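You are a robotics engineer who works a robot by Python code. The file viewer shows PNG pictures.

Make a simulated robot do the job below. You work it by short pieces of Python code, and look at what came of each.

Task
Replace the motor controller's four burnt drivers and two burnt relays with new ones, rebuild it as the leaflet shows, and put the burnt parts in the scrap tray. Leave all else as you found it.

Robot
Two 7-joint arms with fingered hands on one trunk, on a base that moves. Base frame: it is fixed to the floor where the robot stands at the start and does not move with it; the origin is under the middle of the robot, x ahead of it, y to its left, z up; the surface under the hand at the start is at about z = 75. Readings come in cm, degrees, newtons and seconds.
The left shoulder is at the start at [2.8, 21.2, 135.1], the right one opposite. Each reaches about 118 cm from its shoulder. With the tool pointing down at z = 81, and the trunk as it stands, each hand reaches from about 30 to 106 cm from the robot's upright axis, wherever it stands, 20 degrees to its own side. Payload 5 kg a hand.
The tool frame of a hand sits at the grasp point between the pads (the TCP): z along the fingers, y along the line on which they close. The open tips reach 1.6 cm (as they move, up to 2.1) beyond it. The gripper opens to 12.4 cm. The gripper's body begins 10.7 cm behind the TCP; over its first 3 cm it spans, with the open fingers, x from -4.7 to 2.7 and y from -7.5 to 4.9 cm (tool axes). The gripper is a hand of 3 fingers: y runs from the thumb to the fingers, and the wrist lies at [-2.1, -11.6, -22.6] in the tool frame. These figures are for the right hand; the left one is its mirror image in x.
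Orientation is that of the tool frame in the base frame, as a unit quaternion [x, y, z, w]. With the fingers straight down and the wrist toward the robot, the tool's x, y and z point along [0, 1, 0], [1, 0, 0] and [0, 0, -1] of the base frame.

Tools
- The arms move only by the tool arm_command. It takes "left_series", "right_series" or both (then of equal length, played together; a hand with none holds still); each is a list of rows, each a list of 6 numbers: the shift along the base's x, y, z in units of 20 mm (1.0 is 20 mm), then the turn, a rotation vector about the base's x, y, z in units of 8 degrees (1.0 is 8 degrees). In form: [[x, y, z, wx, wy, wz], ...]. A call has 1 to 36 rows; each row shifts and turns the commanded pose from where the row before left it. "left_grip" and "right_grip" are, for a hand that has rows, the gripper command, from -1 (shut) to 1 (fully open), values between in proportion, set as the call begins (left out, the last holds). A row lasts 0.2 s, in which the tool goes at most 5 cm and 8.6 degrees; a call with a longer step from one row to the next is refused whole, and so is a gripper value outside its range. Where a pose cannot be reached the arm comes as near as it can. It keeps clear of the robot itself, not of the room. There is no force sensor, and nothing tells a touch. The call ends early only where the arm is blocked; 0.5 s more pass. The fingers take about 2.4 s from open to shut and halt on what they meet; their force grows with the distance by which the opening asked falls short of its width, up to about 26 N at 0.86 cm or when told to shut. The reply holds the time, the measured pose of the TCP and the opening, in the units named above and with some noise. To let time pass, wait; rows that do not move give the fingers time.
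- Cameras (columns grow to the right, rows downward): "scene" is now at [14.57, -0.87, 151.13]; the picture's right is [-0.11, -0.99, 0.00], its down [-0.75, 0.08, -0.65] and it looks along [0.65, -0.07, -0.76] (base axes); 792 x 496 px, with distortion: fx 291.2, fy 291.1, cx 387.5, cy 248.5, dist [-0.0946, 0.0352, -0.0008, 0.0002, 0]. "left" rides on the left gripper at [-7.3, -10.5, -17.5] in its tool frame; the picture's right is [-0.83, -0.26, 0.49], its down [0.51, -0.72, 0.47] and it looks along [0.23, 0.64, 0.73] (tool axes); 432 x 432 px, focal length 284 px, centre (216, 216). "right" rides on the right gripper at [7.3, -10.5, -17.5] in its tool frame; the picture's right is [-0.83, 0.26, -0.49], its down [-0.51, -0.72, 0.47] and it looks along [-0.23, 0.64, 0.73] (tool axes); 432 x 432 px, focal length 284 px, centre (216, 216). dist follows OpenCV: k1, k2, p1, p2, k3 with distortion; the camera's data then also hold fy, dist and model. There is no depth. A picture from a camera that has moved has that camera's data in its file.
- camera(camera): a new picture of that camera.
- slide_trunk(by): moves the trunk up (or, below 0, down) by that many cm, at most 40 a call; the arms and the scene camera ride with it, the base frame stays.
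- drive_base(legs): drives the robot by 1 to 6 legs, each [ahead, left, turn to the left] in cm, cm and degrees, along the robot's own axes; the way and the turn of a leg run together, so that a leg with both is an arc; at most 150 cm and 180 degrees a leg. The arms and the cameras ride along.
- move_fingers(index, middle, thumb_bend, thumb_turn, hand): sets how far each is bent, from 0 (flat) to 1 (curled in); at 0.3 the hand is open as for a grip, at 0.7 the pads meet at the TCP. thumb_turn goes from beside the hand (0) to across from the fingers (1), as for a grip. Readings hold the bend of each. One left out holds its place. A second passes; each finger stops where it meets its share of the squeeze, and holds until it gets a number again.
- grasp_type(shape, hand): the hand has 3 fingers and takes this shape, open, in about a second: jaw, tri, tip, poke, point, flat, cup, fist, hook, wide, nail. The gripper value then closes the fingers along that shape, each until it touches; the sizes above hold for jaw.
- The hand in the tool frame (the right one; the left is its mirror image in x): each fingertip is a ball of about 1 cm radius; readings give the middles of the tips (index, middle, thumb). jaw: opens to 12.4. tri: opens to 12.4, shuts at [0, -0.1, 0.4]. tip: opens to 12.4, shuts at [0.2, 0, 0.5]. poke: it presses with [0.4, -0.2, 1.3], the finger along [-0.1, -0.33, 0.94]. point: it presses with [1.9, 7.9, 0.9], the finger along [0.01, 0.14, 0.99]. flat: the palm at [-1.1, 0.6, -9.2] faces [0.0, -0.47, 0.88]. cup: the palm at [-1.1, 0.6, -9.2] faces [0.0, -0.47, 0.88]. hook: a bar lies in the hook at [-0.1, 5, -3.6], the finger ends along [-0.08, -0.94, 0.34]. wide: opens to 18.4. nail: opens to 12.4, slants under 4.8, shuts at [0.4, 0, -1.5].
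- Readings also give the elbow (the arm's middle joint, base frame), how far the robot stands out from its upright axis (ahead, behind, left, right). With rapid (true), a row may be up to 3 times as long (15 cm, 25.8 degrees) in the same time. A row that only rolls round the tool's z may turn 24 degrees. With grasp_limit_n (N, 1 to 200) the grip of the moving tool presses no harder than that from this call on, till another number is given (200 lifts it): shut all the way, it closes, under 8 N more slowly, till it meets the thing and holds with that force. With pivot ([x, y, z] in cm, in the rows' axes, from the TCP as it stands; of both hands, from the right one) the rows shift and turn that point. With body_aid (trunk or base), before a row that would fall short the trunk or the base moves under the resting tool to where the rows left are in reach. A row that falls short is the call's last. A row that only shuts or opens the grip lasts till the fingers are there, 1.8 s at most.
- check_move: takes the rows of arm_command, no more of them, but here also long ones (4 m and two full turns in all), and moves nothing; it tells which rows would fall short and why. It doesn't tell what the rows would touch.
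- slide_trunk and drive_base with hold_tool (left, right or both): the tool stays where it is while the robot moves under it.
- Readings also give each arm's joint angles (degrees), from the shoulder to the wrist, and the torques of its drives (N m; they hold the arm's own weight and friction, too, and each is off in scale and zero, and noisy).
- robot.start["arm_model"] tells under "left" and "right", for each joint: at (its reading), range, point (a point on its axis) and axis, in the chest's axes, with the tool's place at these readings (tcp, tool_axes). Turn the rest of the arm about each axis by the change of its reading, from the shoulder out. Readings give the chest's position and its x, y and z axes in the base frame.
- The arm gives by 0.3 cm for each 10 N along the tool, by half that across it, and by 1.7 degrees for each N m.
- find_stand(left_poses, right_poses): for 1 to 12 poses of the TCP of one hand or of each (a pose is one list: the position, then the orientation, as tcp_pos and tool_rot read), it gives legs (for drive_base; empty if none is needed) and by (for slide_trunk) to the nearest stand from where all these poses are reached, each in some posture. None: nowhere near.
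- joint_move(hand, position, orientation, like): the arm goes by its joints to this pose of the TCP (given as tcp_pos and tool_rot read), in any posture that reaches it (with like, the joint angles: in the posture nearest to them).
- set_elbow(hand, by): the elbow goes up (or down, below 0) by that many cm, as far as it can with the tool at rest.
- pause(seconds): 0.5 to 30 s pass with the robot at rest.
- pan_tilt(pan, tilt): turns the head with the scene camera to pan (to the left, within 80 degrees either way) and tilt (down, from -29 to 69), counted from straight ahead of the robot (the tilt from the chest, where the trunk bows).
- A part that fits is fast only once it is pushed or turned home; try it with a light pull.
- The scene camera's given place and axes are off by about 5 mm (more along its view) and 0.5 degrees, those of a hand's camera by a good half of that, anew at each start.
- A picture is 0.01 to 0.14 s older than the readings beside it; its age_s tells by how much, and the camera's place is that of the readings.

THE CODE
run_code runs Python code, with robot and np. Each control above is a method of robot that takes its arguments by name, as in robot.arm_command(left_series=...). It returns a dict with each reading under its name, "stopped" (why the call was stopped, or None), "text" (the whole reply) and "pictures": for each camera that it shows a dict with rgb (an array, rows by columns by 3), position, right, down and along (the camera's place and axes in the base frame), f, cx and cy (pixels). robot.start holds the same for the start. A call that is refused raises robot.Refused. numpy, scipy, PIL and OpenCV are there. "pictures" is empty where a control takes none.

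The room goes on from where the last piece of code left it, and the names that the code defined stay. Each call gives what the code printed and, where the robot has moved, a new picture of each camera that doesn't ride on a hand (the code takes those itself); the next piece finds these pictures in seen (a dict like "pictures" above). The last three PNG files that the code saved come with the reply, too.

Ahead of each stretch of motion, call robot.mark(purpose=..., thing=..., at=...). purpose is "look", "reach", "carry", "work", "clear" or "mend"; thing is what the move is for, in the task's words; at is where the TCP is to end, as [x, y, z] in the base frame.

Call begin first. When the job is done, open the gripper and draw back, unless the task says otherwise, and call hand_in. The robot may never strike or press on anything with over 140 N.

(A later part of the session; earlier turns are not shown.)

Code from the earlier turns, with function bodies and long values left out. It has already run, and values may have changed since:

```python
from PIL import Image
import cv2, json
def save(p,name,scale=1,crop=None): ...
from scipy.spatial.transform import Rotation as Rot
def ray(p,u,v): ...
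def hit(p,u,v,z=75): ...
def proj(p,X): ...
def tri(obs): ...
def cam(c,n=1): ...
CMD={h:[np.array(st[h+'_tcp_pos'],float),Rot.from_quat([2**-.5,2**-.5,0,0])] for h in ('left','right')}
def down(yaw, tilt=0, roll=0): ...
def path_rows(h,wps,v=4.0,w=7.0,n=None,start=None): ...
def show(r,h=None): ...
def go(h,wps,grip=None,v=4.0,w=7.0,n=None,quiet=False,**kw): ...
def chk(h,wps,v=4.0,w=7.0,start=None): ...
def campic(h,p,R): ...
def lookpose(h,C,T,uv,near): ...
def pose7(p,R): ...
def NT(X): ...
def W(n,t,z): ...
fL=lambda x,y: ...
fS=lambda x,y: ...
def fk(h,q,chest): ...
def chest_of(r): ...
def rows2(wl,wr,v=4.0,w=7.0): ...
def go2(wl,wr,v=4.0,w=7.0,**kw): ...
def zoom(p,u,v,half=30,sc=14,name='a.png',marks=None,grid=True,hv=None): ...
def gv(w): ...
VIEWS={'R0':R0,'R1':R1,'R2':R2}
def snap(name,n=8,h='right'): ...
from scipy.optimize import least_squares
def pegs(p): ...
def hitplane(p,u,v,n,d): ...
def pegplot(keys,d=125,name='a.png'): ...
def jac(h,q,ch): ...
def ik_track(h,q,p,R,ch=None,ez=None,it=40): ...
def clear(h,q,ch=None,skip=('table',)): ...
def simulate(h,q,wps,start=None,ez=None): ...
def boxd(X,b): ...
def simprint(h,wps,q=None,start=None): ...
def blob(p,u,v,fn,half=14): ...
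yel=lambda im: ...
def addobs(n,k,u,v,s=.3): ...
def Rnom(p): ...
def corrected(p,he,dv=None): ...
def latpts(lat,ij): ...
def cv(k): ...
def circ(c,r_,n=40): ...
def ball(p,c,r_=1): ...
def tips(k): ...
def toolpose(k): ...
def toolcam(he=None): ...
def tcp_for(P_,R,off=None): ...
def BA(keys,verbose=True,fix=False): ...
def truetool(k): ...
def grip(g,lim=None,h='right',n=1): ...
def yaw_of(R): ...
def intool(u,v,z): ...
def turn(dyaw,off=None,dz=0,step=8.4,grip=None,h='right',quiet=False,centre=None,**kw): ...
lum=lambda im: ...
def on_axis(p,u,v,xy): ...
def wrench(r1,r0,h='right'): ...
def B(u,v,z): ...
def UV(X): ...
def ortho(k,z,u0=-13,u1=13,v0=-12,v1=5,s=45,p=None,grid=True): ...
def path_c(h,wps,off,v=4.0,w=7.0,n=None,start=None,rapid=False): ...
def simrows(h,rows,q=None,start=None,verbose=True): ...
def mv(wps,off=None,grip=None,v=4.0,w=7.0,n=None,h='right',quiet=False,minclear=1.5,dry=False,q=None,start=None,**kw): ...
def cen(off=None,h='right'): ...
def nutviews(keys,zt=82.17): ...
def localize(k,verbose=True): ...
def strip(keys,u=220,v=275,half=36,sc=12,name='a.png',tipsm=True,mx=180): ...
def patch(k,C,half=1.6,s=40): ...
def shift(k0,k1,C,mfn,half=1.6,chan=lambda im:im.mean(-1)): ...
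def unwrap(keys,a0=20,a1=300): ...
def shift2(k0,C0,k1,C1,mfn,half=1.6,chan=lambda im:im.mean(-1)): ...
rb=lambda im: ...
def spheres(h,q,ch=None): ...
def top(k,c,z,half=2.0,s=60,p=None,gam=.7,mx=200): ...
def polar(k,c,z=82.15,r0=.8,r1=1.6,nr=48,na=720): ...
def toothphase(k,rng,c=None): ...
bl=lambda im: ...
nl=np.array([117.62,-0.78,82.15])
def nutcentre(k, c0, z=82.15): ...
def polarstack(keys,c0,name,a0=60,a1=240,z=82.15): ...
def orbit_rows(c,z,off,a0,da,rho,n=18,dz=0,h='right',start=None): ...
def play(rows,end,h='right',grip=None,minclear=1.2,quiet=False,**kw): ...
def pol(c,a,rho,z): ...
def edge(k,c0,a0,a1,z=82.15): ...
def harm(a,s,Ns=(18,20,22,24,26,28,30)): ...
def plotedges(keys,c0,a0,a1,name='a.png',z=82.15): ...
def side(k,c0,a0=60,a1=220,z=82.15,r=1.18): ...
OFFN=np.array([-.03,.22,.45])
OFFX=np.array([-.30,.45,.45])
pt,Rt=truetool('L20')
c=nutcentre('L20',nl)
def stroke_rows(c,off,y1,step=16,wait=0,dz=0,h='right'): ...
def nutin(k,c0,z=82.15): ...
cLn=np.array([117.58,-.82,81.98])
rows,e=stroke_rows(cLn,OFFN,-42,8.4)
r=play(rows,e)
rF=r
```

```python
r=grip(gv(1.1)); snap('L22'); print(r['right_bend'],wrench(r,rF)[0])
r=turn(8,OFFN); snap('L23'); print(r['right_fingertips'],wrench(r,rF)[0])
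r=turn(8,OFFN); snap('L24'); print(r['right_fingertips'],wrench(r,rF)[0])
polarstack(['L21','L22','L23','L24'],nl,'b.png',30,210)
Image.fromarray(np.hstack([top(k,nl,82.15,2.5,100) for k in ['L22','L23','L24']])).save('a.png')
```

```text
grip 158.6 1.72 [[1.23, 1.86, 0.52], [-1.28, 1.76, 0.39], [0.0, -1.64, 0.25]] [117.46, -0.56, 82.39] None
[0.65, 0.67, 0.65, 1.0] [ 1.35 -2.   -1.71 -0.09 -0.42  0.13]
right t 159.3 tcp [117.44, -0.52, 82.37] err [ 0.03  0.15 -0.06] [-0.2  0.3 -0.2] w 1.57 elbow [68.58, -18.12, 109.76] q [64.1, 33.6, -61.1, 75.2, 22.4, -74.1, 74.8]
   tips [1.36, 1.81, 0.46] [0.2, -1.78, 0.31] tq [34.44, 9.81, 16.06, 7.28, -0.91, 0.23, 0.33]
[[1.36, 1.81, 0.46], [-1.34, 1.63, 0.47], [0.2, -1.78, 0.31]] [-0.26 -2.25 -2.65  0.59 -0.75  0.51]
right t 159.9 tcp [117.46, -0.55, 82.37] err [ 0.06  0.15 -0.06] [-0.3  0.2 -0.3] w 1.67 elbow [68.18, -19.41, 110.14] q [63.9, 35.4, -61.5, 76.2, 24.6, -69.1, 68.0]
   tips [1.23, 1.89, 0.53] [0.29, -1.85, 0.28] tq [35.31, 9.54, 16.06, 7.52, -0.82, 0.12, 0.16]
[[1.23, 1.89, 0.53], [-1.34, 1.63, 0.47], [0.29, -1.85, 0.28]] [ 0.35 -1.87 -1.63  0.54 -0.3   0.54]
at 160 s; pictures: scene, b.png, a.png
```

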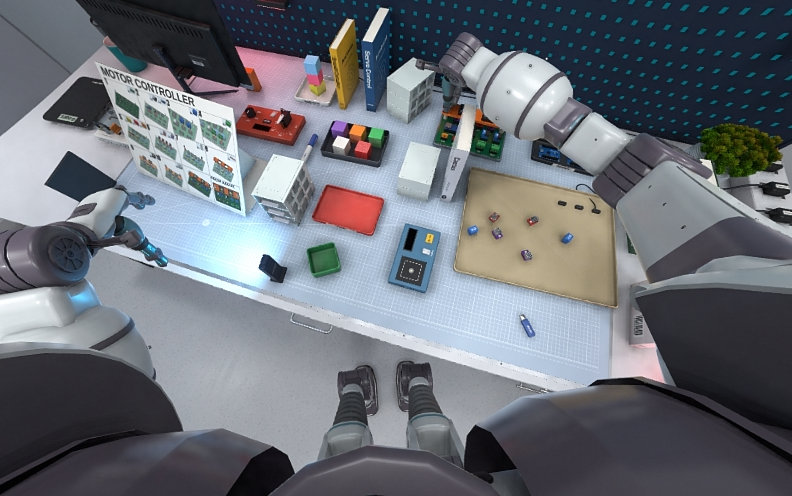

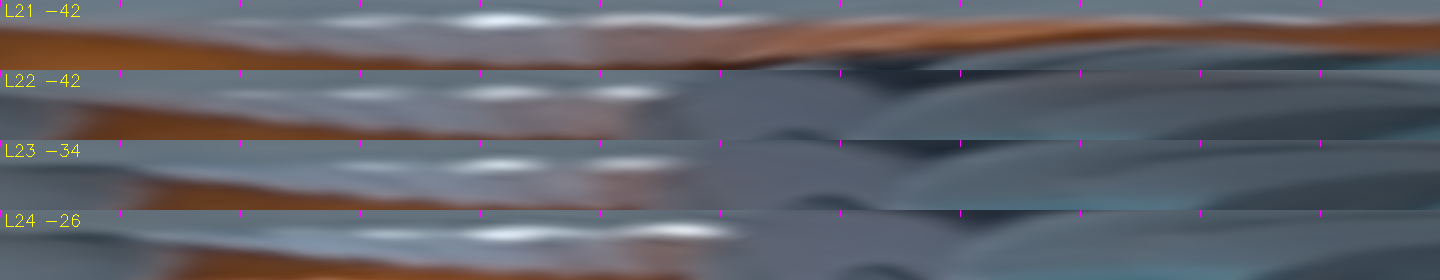

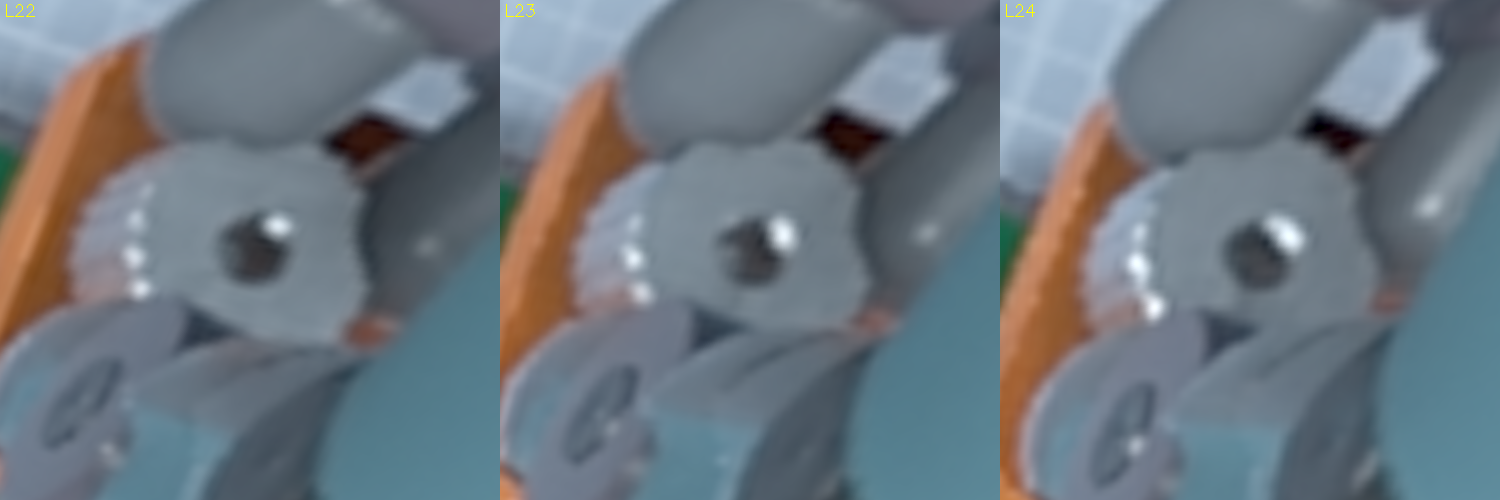

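```python
r=turn(6,OFFN,grip=-1); snap('L25'); print(r['right_fingertips'],wrench(r,rF)[0])
for i in (26,27,28):
    r=turn(6,OFFN); snap('L%d'%i); print(r['right_fingertips'],wrench(r,rF)[0])
polarstack(['L23','L24','L25','L26','L27','L28'],nl,'b.png',30,210)
Image.fromarray(np.hstack([top(k,nl,82.15,2,100) for k in ['L25','L26','L27','L28']])).save('a.png')
```

```text
right t 160.4 tcp [117.36, -0.74, 82.42] err [-0.02 -0.02 -0.01] [-0.3 -0.  -0.2] w 1.64 elbow [67.68, -20.69, 110.77] q [64.3, 36.9, -62.7, 76.6, 27.2, -64.6, 63.2]
   tips [1.31, 1.83, 0.48] [0.2, -1.64, 0.33] tq [34.35, 9.39, 15.87, 7.12, -0.63, 0.74, 0.33]
[[1.31, 1.83, 0.48], [-1.33, 1.52, 0.41], [0.2, -1.64, 0.33]] [ 1.5  -2.5  -3.94  1.15 -0.68  0.84]
right t 161.0 tcp [117.37, -0.77, 82.42] err [-0.   -0.03 -0.01] [-0.3 -0.1  0. ] w 1.58 elbow [67.13, -21.28, 111.03] q [64.4, 38.0, -63.1, 76.8, 30.0, -60.5, 56.9]
   tips [1.31, 1.83, 0.48] [0.2, -1.64, 0.33] tq [35.07, 9.95, 17.85, 7.41, -0.67, 1.01, 0.24]
[[1.31, 1.83, 0.48], [-1.33, 1.52, 0.41], [0.2, -1.64, 0.33]] [ 1.06 -3.93 -1.85  1.65 -0.71  1.23]
right t 161.9 tcp [117.37, -0.73, 82.41] err [ 0.    0.03 -0.02] [ 0.1 -0.1 -0.2] w 1.55 elbow [66.98, -22.0, 111.89] q [64.5, 39.0, -63.3, 76.6, 33.7, -56.6, 50.4]
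   tips [1.25, 1.69, 0.52] [-0.1, -1.66, 0.34] tq [35.19, 9.98, 17.0, 7.18, -0.59, 0.5, 0.24]
[[1.25, 1.69, 0.52], [-1.33, 1.56, 0.49], [-0.1, -1.66, 0.34]] [ 1.19 -3.32 -1.83  1.33 -0.29  0.92]
right t 162.4 tcp [117.4, -0.75, 82.42] err [ 0.04  0.03 -0.01] [-0.  -0.2 -0.1] w 1.54 elbow [66.78, -22.4, 112.25] q [64.9, 39.9, -63.9, 76.1, 37.6, -52.9, 43.1]
   tips [1.25, 1.69, 0.52] [-0.1, -1.66, 0.34] tq [36.67, 11.78, 17.65, 5.81, -0.88, 0.78, 0.38]
[[1.25, 1.69, 0.52], [-1.33, 1.56, 0.49], [-0.1, -1.66, 0.34]] [ 4.06 -5.59 -2.22  1.82 -0.24  1.03]
at 162 s; pictures: scene, b.png, a.png
```

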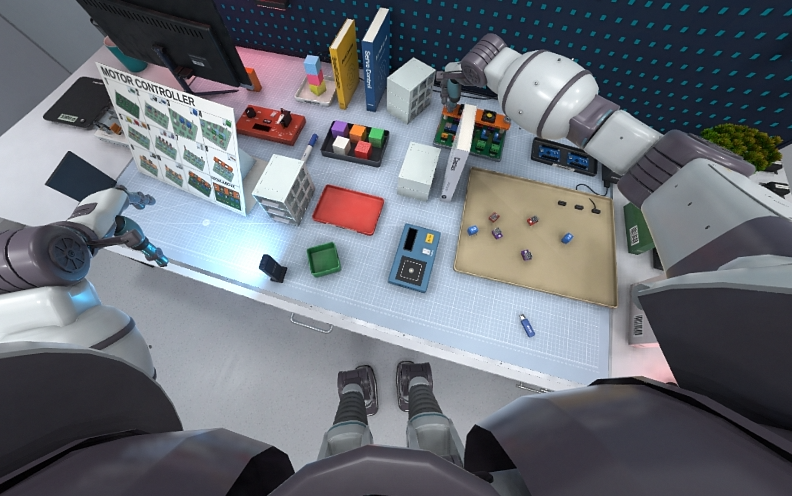

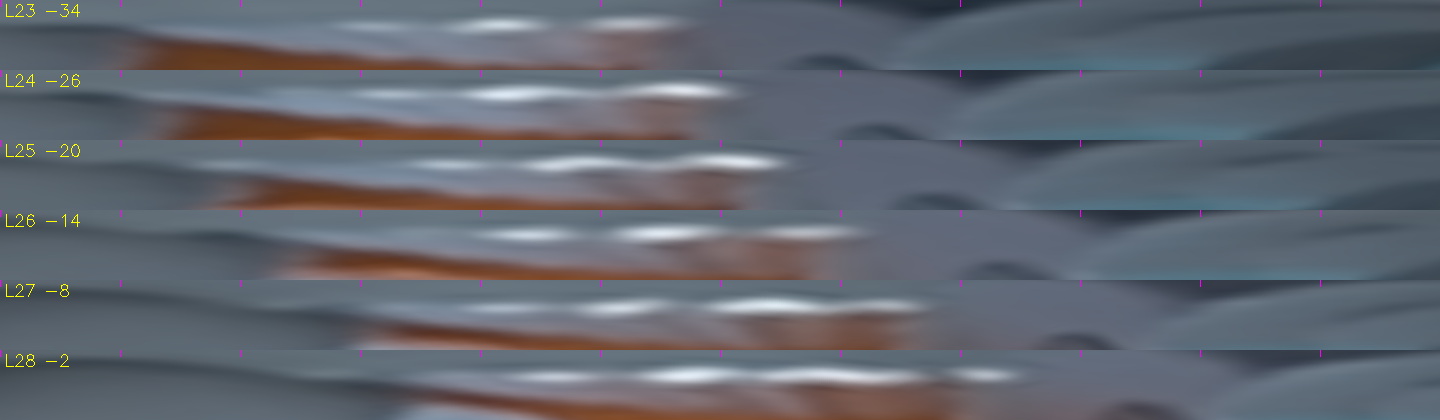

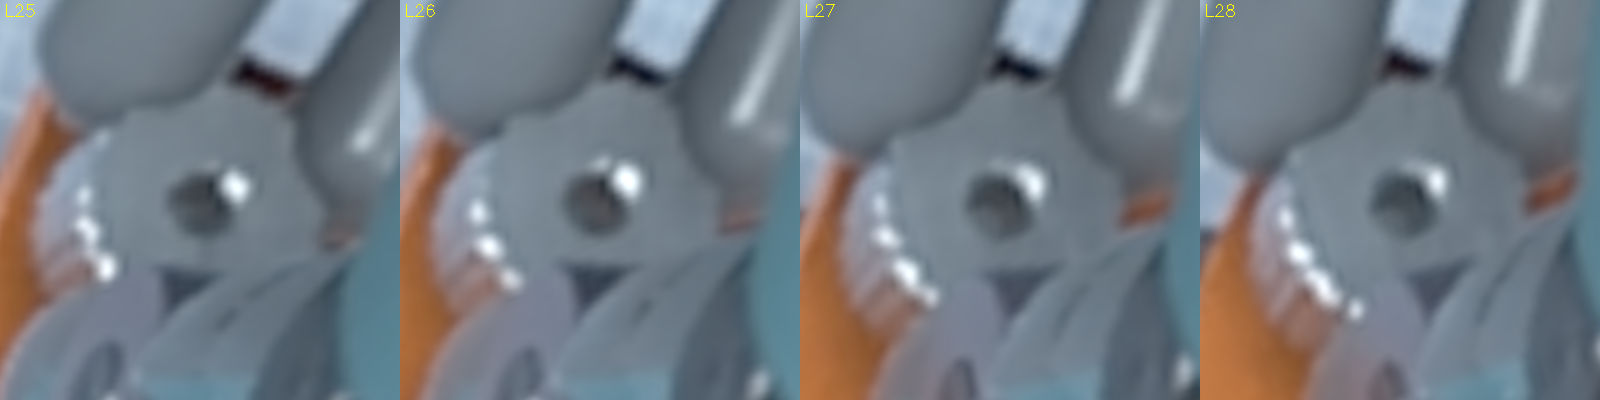

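```python
rows,e=stroke_rows(cLn,OFFN,48,8.4); r=play(rows,e,minclear=1.0); snap('L29'); nutin('L29',nl); print(wrench(r,rF)[0])
r=grip(gv(3.2)); snap('L30'); nutin('L30',nl)
polarstack(['L29','L30'],nl,'b.png',80,260)
Image.fromarray(np.hstack([top(k,nl,82.15,3.5,100) for k in ['L29','L30']])).save('a.png')
```

```text
sim rows 7 min clear (1.4, 'book', 14) at 3 ikerr 0.0 limit margin [101.  61.  80.  58.  75.  64. 131.] end q [ 69.  38. -64.  60.  89. -49. -41.] elbow [ 72.    6.7 114.3]
right t 164.1 tcp [117.59, -0.95, 82.26] err [ 0.18  0.01 -0.17] [0.  0.  0.1] w 1.58 elbow [69.31, -20.89, 114.03] q [69.2, 38.0, -63.5, 59.8, 88.9, -49.4, -41.0]
   tips [[1.3, 1.7, 0.39], [-1.33, 1.56, 0.49], [-0.1, -1.66, 0.34]] tq [35.84, 9.57, 14.26, 6.34, 1.21, -0.35, 0.36]
L29 nut [117.83  -0.77] in tool [-0.06  0.37  0.29] true-cmd [ 0.13 -0.03  0.01]
[ 7.27 -5.02 -5.53  3.95  1.43  2.18]
grip 165.5 3.24 [[1.07, 2.58, 0.49], [-1.31, 2.72, 0.52], [0.01, -2.65, 0.28]] [117.52, -0.84, 82.4] None
L30 nut [117.77  -0.78] in tool [-0.09  0.21  0.25] true-cmd [ 0.15  0.09 -0.03]
at 166 s; pictures: scene, b.png, a.png
```

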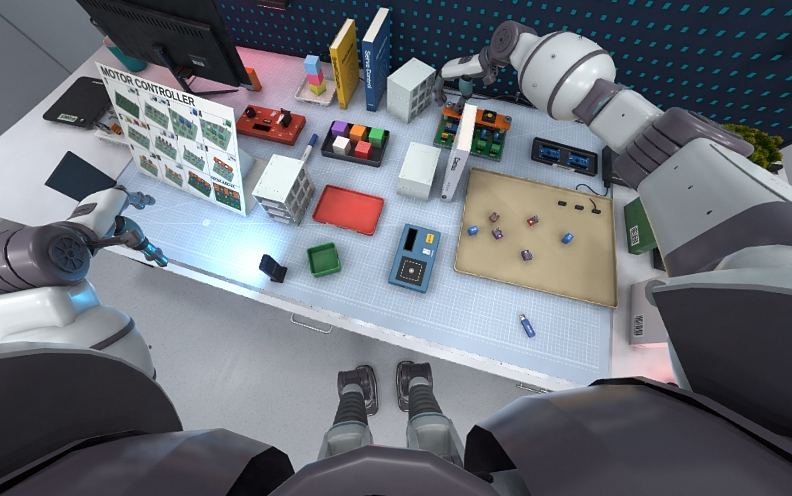

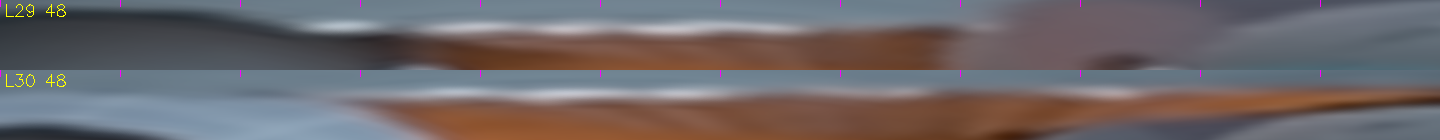

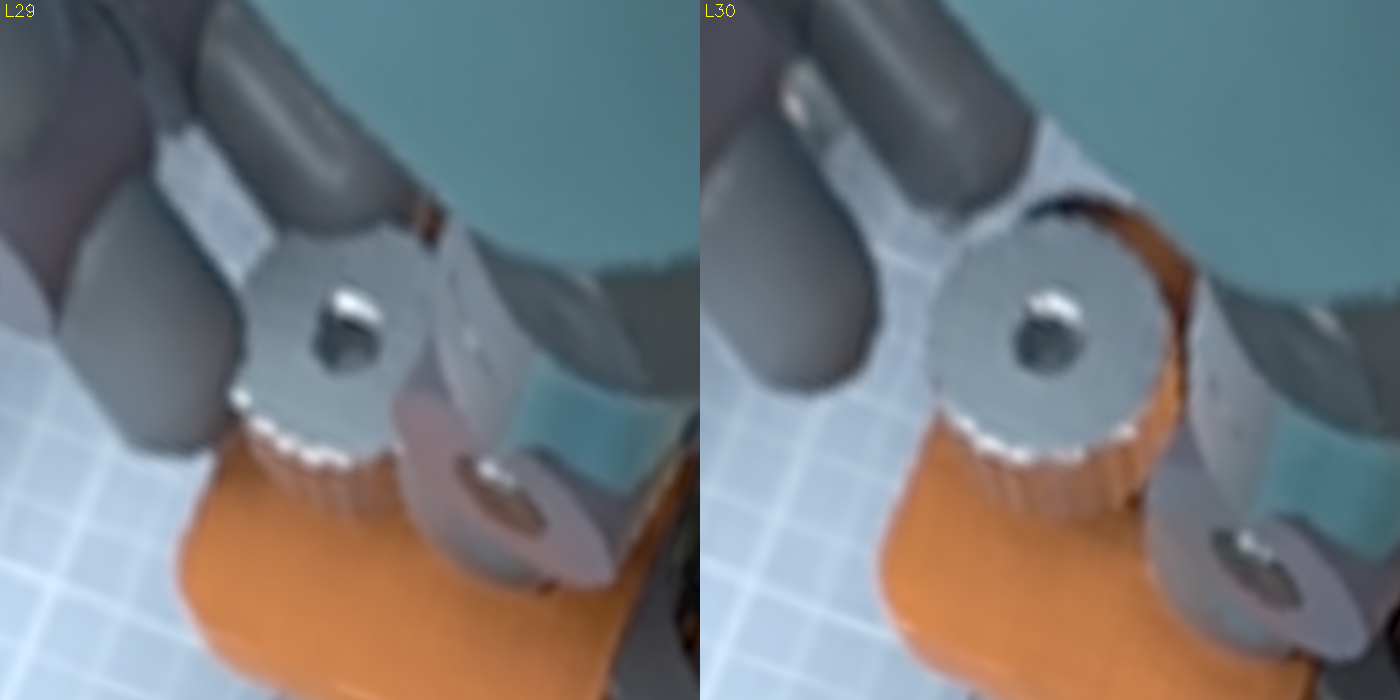

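```python
def relshift(k0,k1,cn,feat,zf,z=82.15,half=.9):
    # shift of the nut top between two views, less the shift of a patch of the bridge
    def reg(c,z_,hf):
        a=top(k0,c,z_,hf,60,gam=1,mx=255)[20:].astype(np.float32); b=top(k1,c,z_,hf,60,gam=1,mx=255)[20:].astype(np.float32)
        g=lambda im: cv2.GaussianBlur(im[...,2]-.5*im[...,0],(0,0),2)
        M=np.eye(2,3,dtype=np.float32); _,M=cv2.findTransformECC(g(a),g(b),M,cv2.MOTION_TRANSLATION,(3,200,1e-6),None,1); return np.array([-M[1,2],-M[0,2]])/60
    dn=reg(cn,z,half); df=np.mean([reg(f,zf,.9) for f in feat],0); return dn.round(3),df.round(3),(dn-df).round(3)
rows,e=stroke_rows(cLn,OFFN,-42,14); r=play(rows,e,minclear=1.0,rapid=True); rF=r
snap('L31'); nutin('L31',nl)
Image.fromarray(np.hstack([top(k,nl,82.15,3.5,100) for k in ['L21','L31']])).save('a.png')
plotedges(['L17','L21','L31'],nl,-95,45,'b.png')
```

```text
sim rows 8 min clear (1.4, 'book', 14) at 1 ikerr 0.0 limit margin [101.  55.  79.  61.  80.  37.  90.] end q [ 65.  32. -62.  74.  22. -78.  82.] elbow [ 70.8  10.7 110.4]
right t 167.6 tcp [117.61, -0.66, 82.34] err [ 0.17 -0.01 -0.09] [-0.2  0.2 -0.1] w 3.21 elbow [69.3, -16.4, 109.05] q [63.3, 31.1, -58.5, 73.2, 19.4, -79.2, 79.9]
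   tips [[1.07, 2.58, 0.49], [-1.22, 2.5, 0.42], [-0.02, -2.71, 0.38]] tq [37.42, 8.46, 14.99, 8.73, -1.12, -0.18, 0.17]
L31 nut [117.6   -0.78] in tool [-0.03  0.06  0.26] true-cmd [ 0.13 -0.07 -0.02]
L17 [0.14 0.11 0.66 1.39 1.01 0.25 0.14] phase20 6.9 phase24 11.4
L21 [0.16 0.22 0.92 1.45 0.79 0.07 0.26] phase20 17.0 phase24 13.0
L31 [0.46 0.09 0.89 1.62 1.1  0.34 0.08] phase20 9.9 phase24 11.3
at 168 s; pictures: scene, a.png, b.png
```

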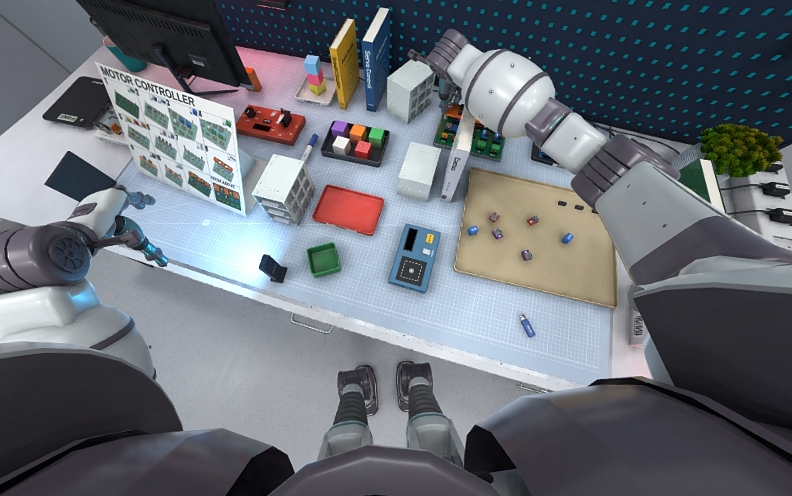

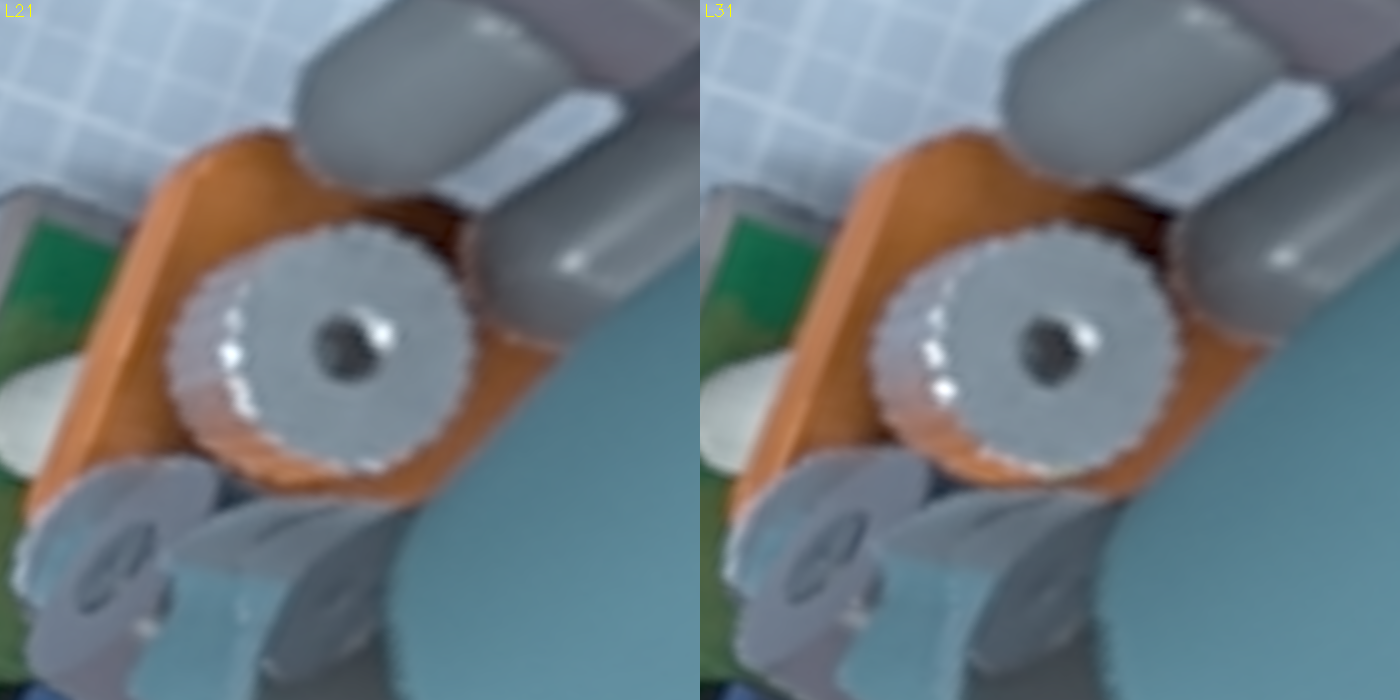

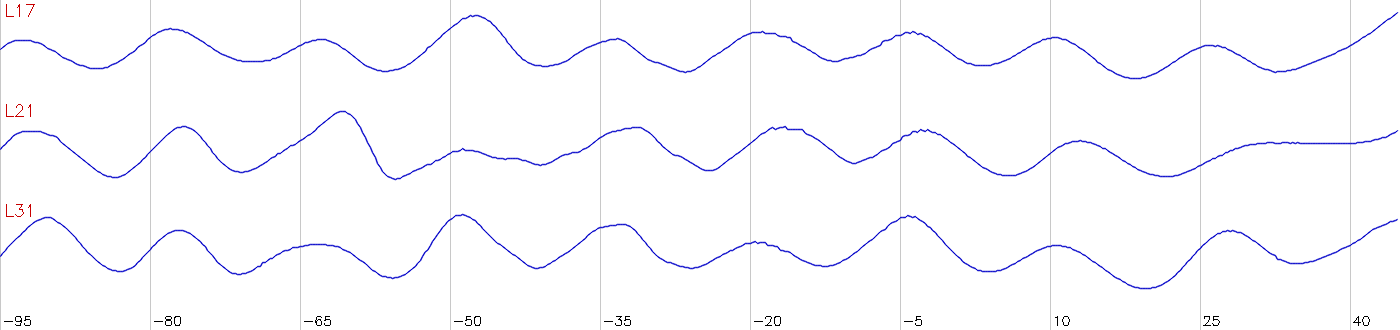

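```python
r=grip(-1,20); snap('L32'); print(r['right_bend'],wrench(r,rF)[0])
r=turn(7.5,OFFN); snap('L33'); print(r['right_fingertips'],wrench(r,rF)[0])
polarstack(['L31','L32','L33'],nl,'b.png',30,210)
```

```text
grip 168.7 2.3 [[1.36, 2.43, 0.48], [-1.25, 1.72, 0.52], [-0.02, -2.46, 0.37]] [117.63, -0.78, 82.44] None
[0.61, 0.65, 0.62, 1.0] [ 2.12  0.94 -3.15  0.15  0.36 -0.26]
right t 169.4 tcp [117.47, -0.77, 82.39] err [ 0.05 -0.1  -0.04] [ 0.3  0.3 -0.2] w 2.07 elbow [68.53, -17.64, 109.24] q [62.8, 32.9, -58.8, 74.9, 21.2, -74.5, 74.1]
   tips [1.19, 1.75, 0.3] [0.22, -1.88, 0.3] tq [37.47, 8.47, 15.85, 8.75, -1.13, 0.78, 0.42]
[[1.19, 1.75, 0.3], [-1.24, 1.57, 0.41], [0.22, -1.88, 0.3]] [ 1.05 -1.05 -1.08  0.72 -0.65  0.4 ]
at 169 s; pictures: scene, b.png
```

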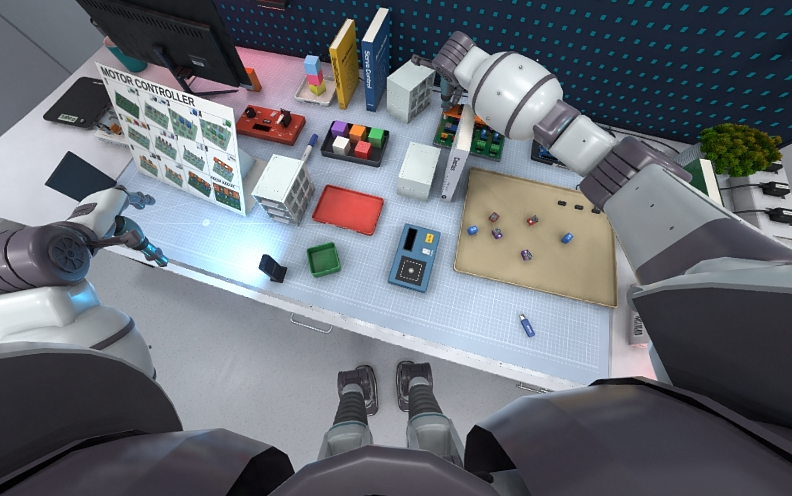

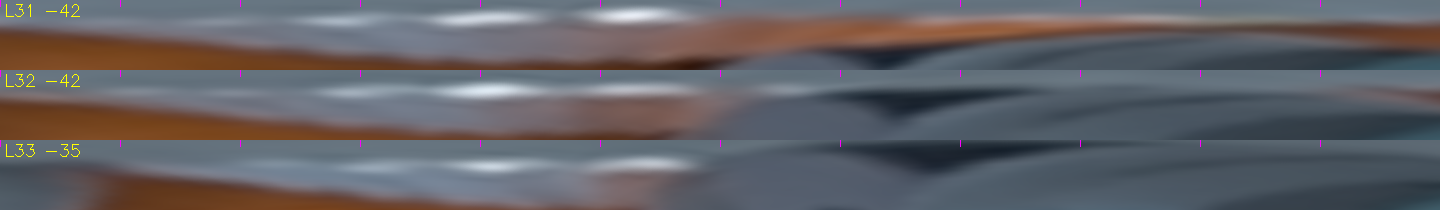

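```python
cnt={'L':186}
def fwd(c,y1,wait=5,step=12,dz=0,g=-1,lim=26,off=None,minclear=1.0):
    rows,e=stroke_rows(c,OFFN if off is None else off,y1,step,wait,dz); r=play(rows,e,minclear=minclear,quiet=True,grip=g,rapid=step>8.5,grasp_limit_n=lim)
    print('fwd t',r['t'],'err',(np.array(r['right_tcp_pos'])-e[0]).round(2),'w',r['right_grip_width'],r['right_fingertips'],'elbow',r['right_elbow'][2]); return r
def back(c,y0,wait=3,step=14,w=3.1,minclear=1.0,off=None):
    rows,e=stroke_rows(c,OFFN if off is None else off,y0,step,wait); r=play(rows,e,minclear=minclear,quiet=True,grip=gv(w),rapid=step>8.5)
    print('back t',r['t'],'err',(np.array(r['right_tcp_pos'])-e[0]).round(2),'w',r['right_grip_width'],'elbow',r['right_elbow'][2]); return r
r=fwd(cLn,55.5,wait=0,step=8.4); snap('L34'); nutin('L34',nl); cnt['L']+=95
r=back(cLn,-42,step=8.4); snap('L35'); nutin('L35',nl)
r=fwd(cLn,55.5,step=8.4); snap('L36'); nutin('L36',nl); cnt['L']+=95
r=back(cLn,-42,step=8.4); snap('L37'); nutin('L37',nl)
Image.fromarray(np.hstack([top(k,nl,82.15,2.6,100) for k in ['L21','L35','L37']])).save('a.png')
plotedges(['L21','L31','L35','L37'],nl,-95,45,'b.png')
```

```text
fwd t 172.2 err [ 0.15 -0.04 -0.05] w 1.6 [[1.19, 1.75, 0.38], [-1.4, 1.42, 0.4], [-0.07, -1.71, 0.25]] elbow 113.45
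L34 nut [117.78  -0.82] in tool [0.01 0.32 0.27] true-cmd [ 0.17 -0.1  -0.01]
back t 176.6 err [-0.02 -0.12  0.07] w 3.04 elbow 109.5
L35 nut [117.63  -0.84] in tool [0.01 0.27 0.26] true-cmd [-0.01 -0.02 -0.02]
fwd t 181.2 err [ 0.08 -0.11 -0.07] w 1.59 [[1.21, 1.77, 0.35], [-1.29, 1.61, 0.4], [-0.09, -1.78, 0.3]] elbow 113.85
L36 nut [117.81  -0.82] in tool [-0.    0.42  0.28] true-cmd [ 0.14 -0.18 -0.01]
back t 185.7 err [ 0.21  0.11 -0.1 ] w 3.11 elbow 110.59
L37 nut [117.61  -0.83] in tool [-0.04  0.21  0.25] true-cmd [ 0.05 -0.01 -0.03]
L21 [0.16 0.22 0.92 1.45 0.79 0.07 0.26] phase20 17.0 phase24 13.0
L31 [0.46 0.09 0.89 1.62 1.1  0.34 0.08] phase20 9.9 phase24 11.3
L35 [0.59 0.51 0.7  1.35 0.89 0.33 0.17] phase20 3.4 phase24 3.5
L37 [0.21 0.27 0.7  1.17 0.97 0.24 0.12] phase20 7.7 phase24 3.1
at 186 s; pictures: scene, a.png, b.png
```

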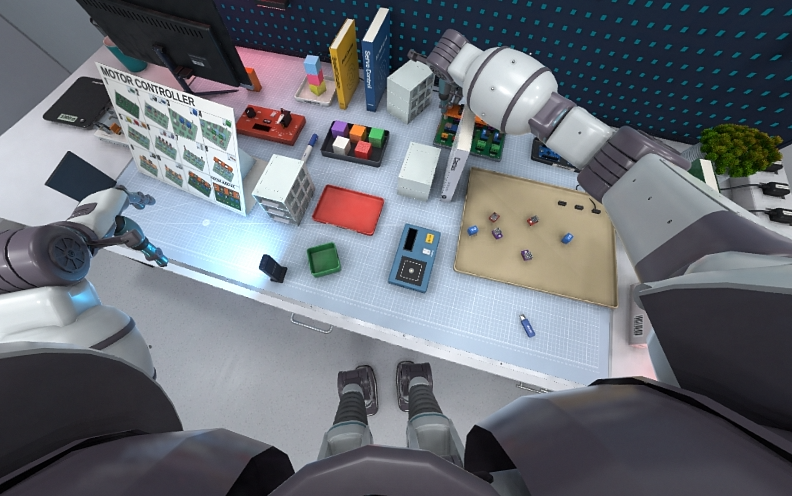

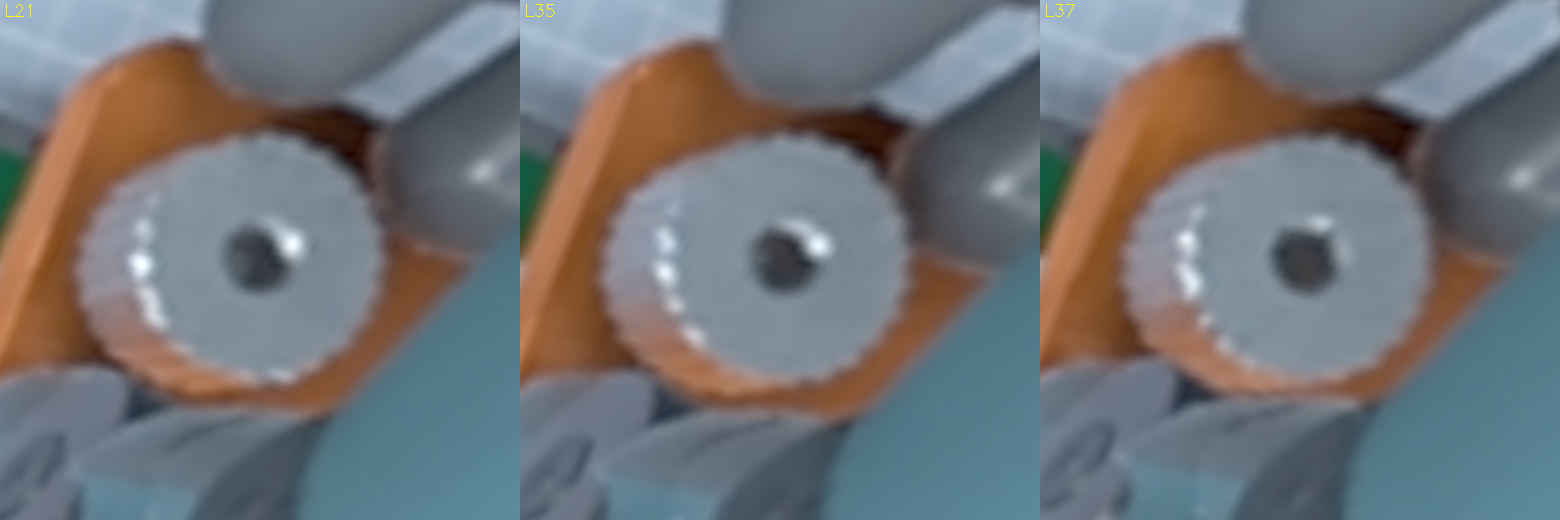

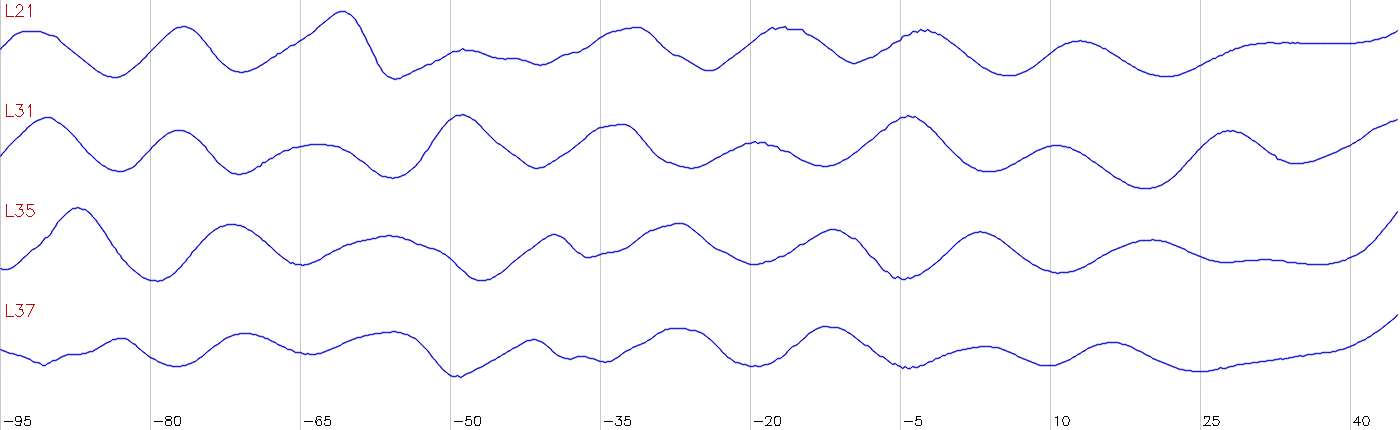

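```python
def rimfit(k,c0,z=82.15,rngs=((-30,50),(-150,-95))):
    # centre of the nut's top from its far outline and the hole
    p=cv(k); c=nutcentre(k,c0,z); pts=[]
    im=polar(k,c,z,r0=1.0,r1=1.5,nr=50,na=360); g=im[...,2]-.6*im[...,0]
    for a0,a1 in rngs:
        for a in range(a0,a1):
            col=g[:,a%360]; hi,lo=col[:5].mean(),col[-5:].mean()
            if hi-lo<25: continue
            rr=1.0+.5*np.clip((col-lo)/(hi-lo),0,1).mean(); pts.append(c+rr*np.array([np.cos(np.radians(a)),np.sin(np.radians(a))]))
    pts=np.array(pts); s=least_squares(lambda x:np.linalg.norm(pts-x,axis=1)-1.22,c,loss='soft_l1',f_scale=.02); return s.x,len(pts)
feat=[[119.0,0.3]]
for k in ['L17','L21','L31','L35','L37']:
    print(k,rimfit(k,nl,rngs=((-20,40),(-150,-95)))[0].round(3),nutcentre(k,nl).round(3))
# bridge corner patch and nut side patch, against L21
for k in ['L17','L31','L35','L37']:
    out=[]
    for c,z_,hf in [([117.6,-.78],82.15,1.0),([117.5,.6],82.15,.6),([118.6,1.0],82.15,.8),([117.4,1.7],82.15,.6)]:
        a=top('L21',c,z_,hf,60,gam=1,mx=255).astype(np.float32); b=top(k,c,z_,hf,60,gam=1,mx=255).astype(np.float32)
        g=lambda im: cv2.GaussianBlur(np.minimum(im[18:,:,2],150)-.3*im[18:,:,0],(0,0),2)
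        M=np.eye(2,3,dtype=np.float32)
        try: _,M=cv2.findTransformECC(g(a),g(b),M,cv2.MOTION_TRANSLATION,(3,200,1e-6),None,1); out.append((np.array([-M[1,2],-M[0,2]])/60).round(3))
        except Exception as ex: out.append(None)
    print(k,out)
```

```text
L17 [117.642  -0.816] [117.608  -0.792]
L21 [117.663  -0.791] [117.633  -0.78 ]
L31 [117.643  -0.831] [117.595  -0.78 ]
L35 [117.653  -0.855] [117.633  -0.842]
L37 [117.657  -0.848] [117.608  -0.83 ]
L17 [array([-0.034, -0.022], dtype=float32), array([ 0.025, -0.005], dtype=float32), array([-0.002, -0.016], dtype=float32), array([ 0.065, -0.052], dtype=float32)]
L31 [array([-0.012, -0.059], dtype=float32), array([ 0.068, -0.023], dtype=float32), array([ 0.011, -0.034], dtype=float32), array([ 0.036, -0.054], dtype=float32)]
L35 [array([-0.015, -0.06 ], dtype=float32), array([ 0.056, -0.037], dtype=float32), array([ 0.002, -0.023], dtype=float32), array([ 0.037, -0.061], dtype=float32)]
L37 [array([ 0.001, -0.086], dtype=float32), array([ 0.153, -0.038], dtype=float32), array([ 0.016, -0.053], dtype=float32), array([ 0.079, -0.088], dtype=float32)]
at 186 s; pictures: none, as the robot has not moved
```

```python
for i in range(4):
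    r=fwd(cLn,55.5,wait=5,step=14); cnt['L']+=92; snap('La%d'%i); nutin('La%d'%i,nl)
    r=back(cLn,-42,wait=3,step=16); snap('Lb%d'%i); nutin('Lb%d'%i,nl); print(rimfit('Lb%d'%i,nl,rngs=((-20,40),(-150,-95)))[0].round(3))
    if r['right_elbow'][2]<108: print('elbow low'); break
Image.fromarray(np.hstack([top(k,nl,82.15,2.6,100) for k in ['L21','L37','Lb%d'%i]])).save('a.png')
plotedges(['L37']+['Lb%d'%j for j in range(i+1)],nl,-95,45,'b.png'); print(cnt)
```

```text
fwd t 189.3 err [0.01 0.05 0.01] w 1.68 [[1.27, 1.71, 0.4], [-1.25, 1.72, 0.42], [0.1, -1.64, 0.35]] elbow 114.88
La0 nut [117.83  -0.77] in tool [-0.14  0.41  0.28] true-cmd [ 0.05 -0.04 -0.  ]
back t 192.7 err [ 0.02  0.11 -0.02] w 3.22 elbow 107.42
Lb0 nut [117.63  -0.86] in tool [-0.02  0.29  0.23] true-cmd [-0.01 -0.   -0.05]
[117.674  -0.879]
elbow low
L37 [0.21 0.27 0.7  1.17 0.97 0.24 0.12] phase20 7.7 phase24 3.1
Lb0 [0.18 0.11 0.89 1.52 1.25 0.54 0.09] phase20 2.4 phase24 11.3
{'L': 468}
at 193 s; pictures: scene, a.png, b.png
```

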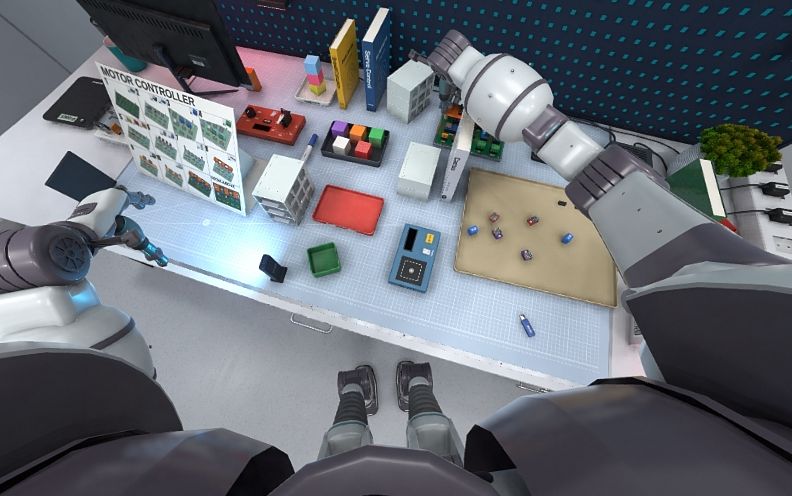

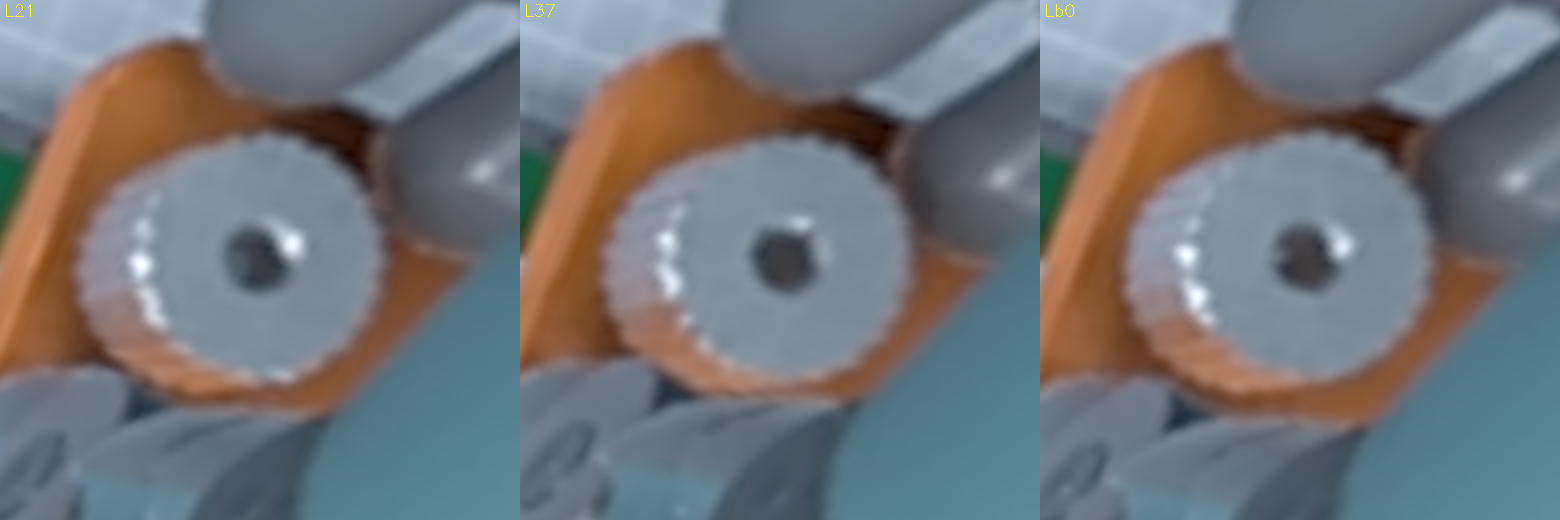

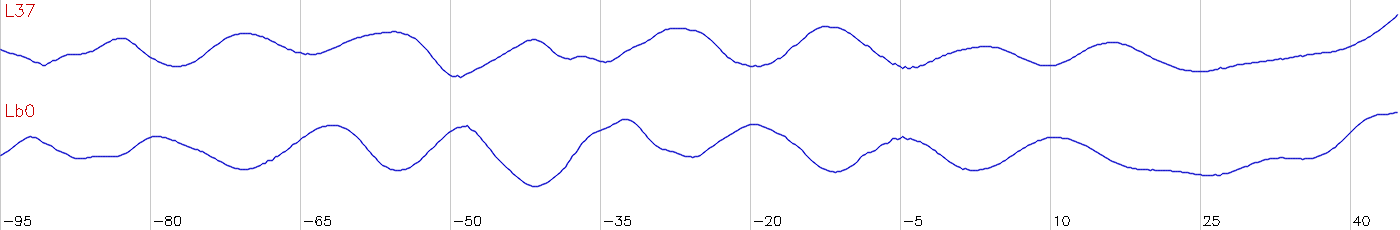

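```python
def cyc(tag,c,c0,y0,y1,key,dz=.25,lim_shift=.14,base=None,wait=5):
    r=fwd(c,y1,wait=wait,step=14,dz=dz); cnt[key]+=y1-y0-5; snap(tag+'f'); p=nutin(tag+'f',c0)
    return r,p
r,p=cyc('Lc0',cLn,nl,-42,55.5,'L'); print(cnt)
Image.fromarray(np.hstack([top(k,nl,82.15,2.6,100) for k in ['L34','La0','Lc0f']])).save('a.png')
```

```text
fwd t 196.2 err [ 0.06  0.   -0.25] w 1.76 [[1.24, 1.87, 0.4], [-1.25, 1.64, 0.53], [0.15, -1.78, 0.25]] elbow 113.33
Lc0f nut [117.83  -0.74] in tool [-0.08  0.42  0.33] true-cmd [ 0.09 -0.06 -0.2 ]
{'L': 560.5}
at 196 s; pictures: scene, a.png
```

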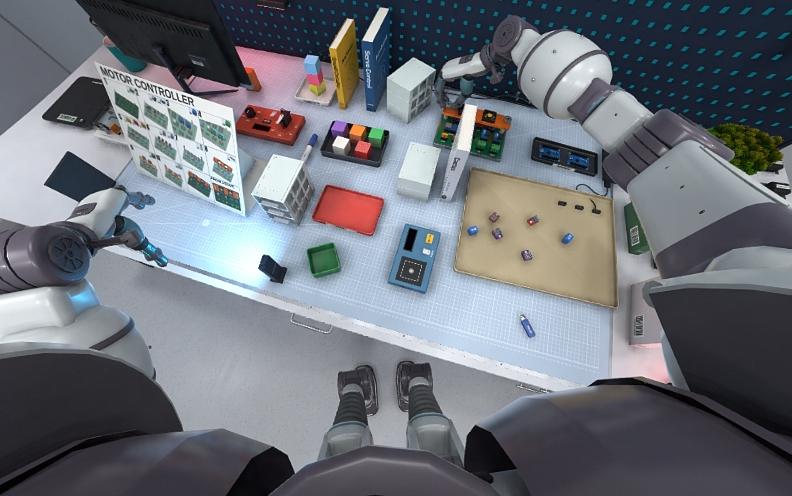

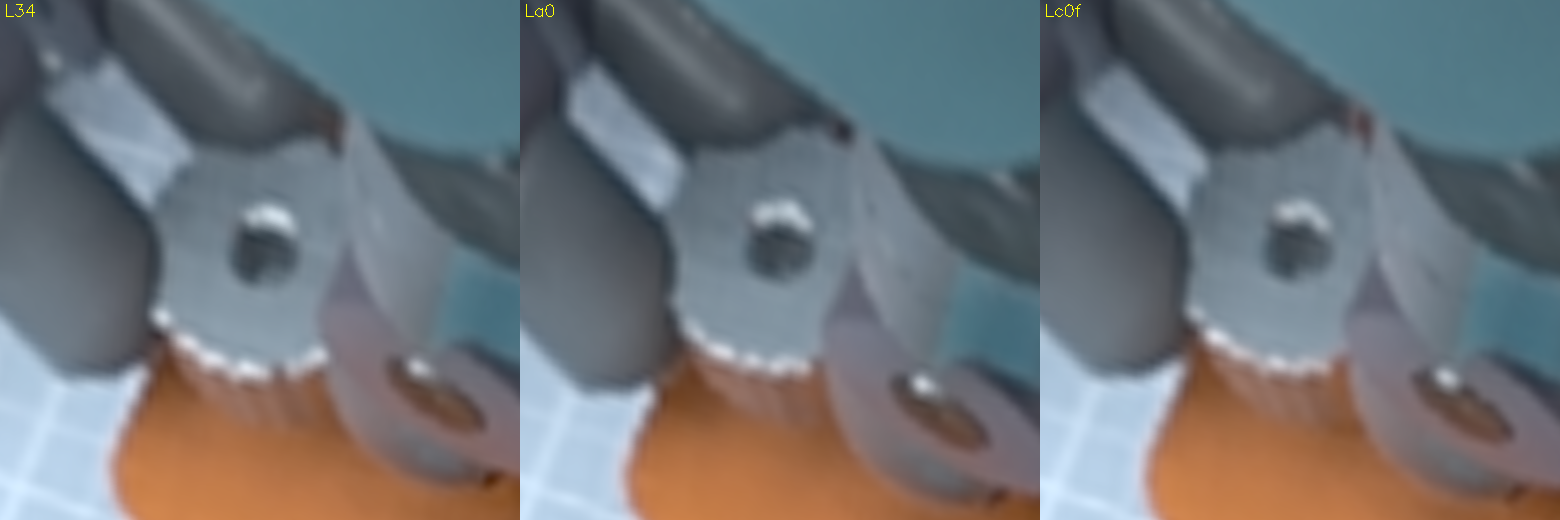

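```python
def unscrew(tag,c,c0,y0,y1,key,n,dz=.25,bstep=8.4):
    for i in range(n):
        t='%s%d'%(tag,i)
        r=back(c,y0,wait=3,step=bstep); snap(t+'b'); nutin(t+'b',c0)
        try: print('   rim',rimfit(t+'b',c0,rngs=((-20,40),(-150,-95)))[0].round(3))
        except Exception as ex: pass
        r=fwd(c,y1,wait=5,step=14,dz=dz); cnt[key]+=y1-y0-5; snap(t+'f'); p=nutin(t+'f',c0)
        ez=(truetool(t+'f')[0]-CMD['right'][0])[2]; print('   total',cnt[key],'ez',round(ez,2),'tq',r['right_joint torques'][:4])
        if ez>-.1: print('may be free'); break
    return t
t=unscrew('Ld',cLn,nl,-42,55.5,'L',4)
Image.fromarray(np.hstack([top(k,nl,82.15,2.6,100) for k in ['Lc0f',t+'f',t+'b']])).save('a.png')
```

```text
back t 200.7 err [ 0.08 -0.04  0.  ] w 3.05 elbow 109.19
Ld0b nut [117.62  -0.87] in tool [-0.03  0.21  0.28] true-cmd [ 0.05 -0.06  0.  ]
   rim [117.66   -0.898]
fwd t 204.2 err [ 0.22 -0.01 -0.17] w 1.73 [[1.27, 1.82, 0.36], [-1.32, 1.58, 0.54], [0.1, -1.7, 0.22]] elbow 114.02
Ld0f nut [117.88  -0.8 ] in tool [-0.04  0.41  0.37] true-cmd [ 0.19 -0.14 -0.16]
   total 653.0 ez -0.16 tq [42.03, 8.47, 16.76, 8.13]
back t 208.6 err [0.18 0.08 0.06] w 3.06 elbow 110.68
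Ld1b nut [117.61  -0.87] in tool [-0.06  0.22  0.32] true-cmd [ 0.05 -0.03  0.04]
   rim [117.674  -0.927]
fwd t 212.6 err [ 0.08 -0.03 -0.14] w 1.61 [[1.24, 1.74, 0.4], [-1.21, 1.76, 0.48], [0.11, -1.7, 0.32]] elbow 114.72
Ld1f nut [117.91  -0.78] in tool [-0.03  0.5   0.44] true-cmd [ 0.17 -0.19 -0.09]
   total 745.5 ez -0.09 tq [40.18, 7.91, 17.0, 9.7]
may be free
at 213 s; pictures: scene, a.png
```

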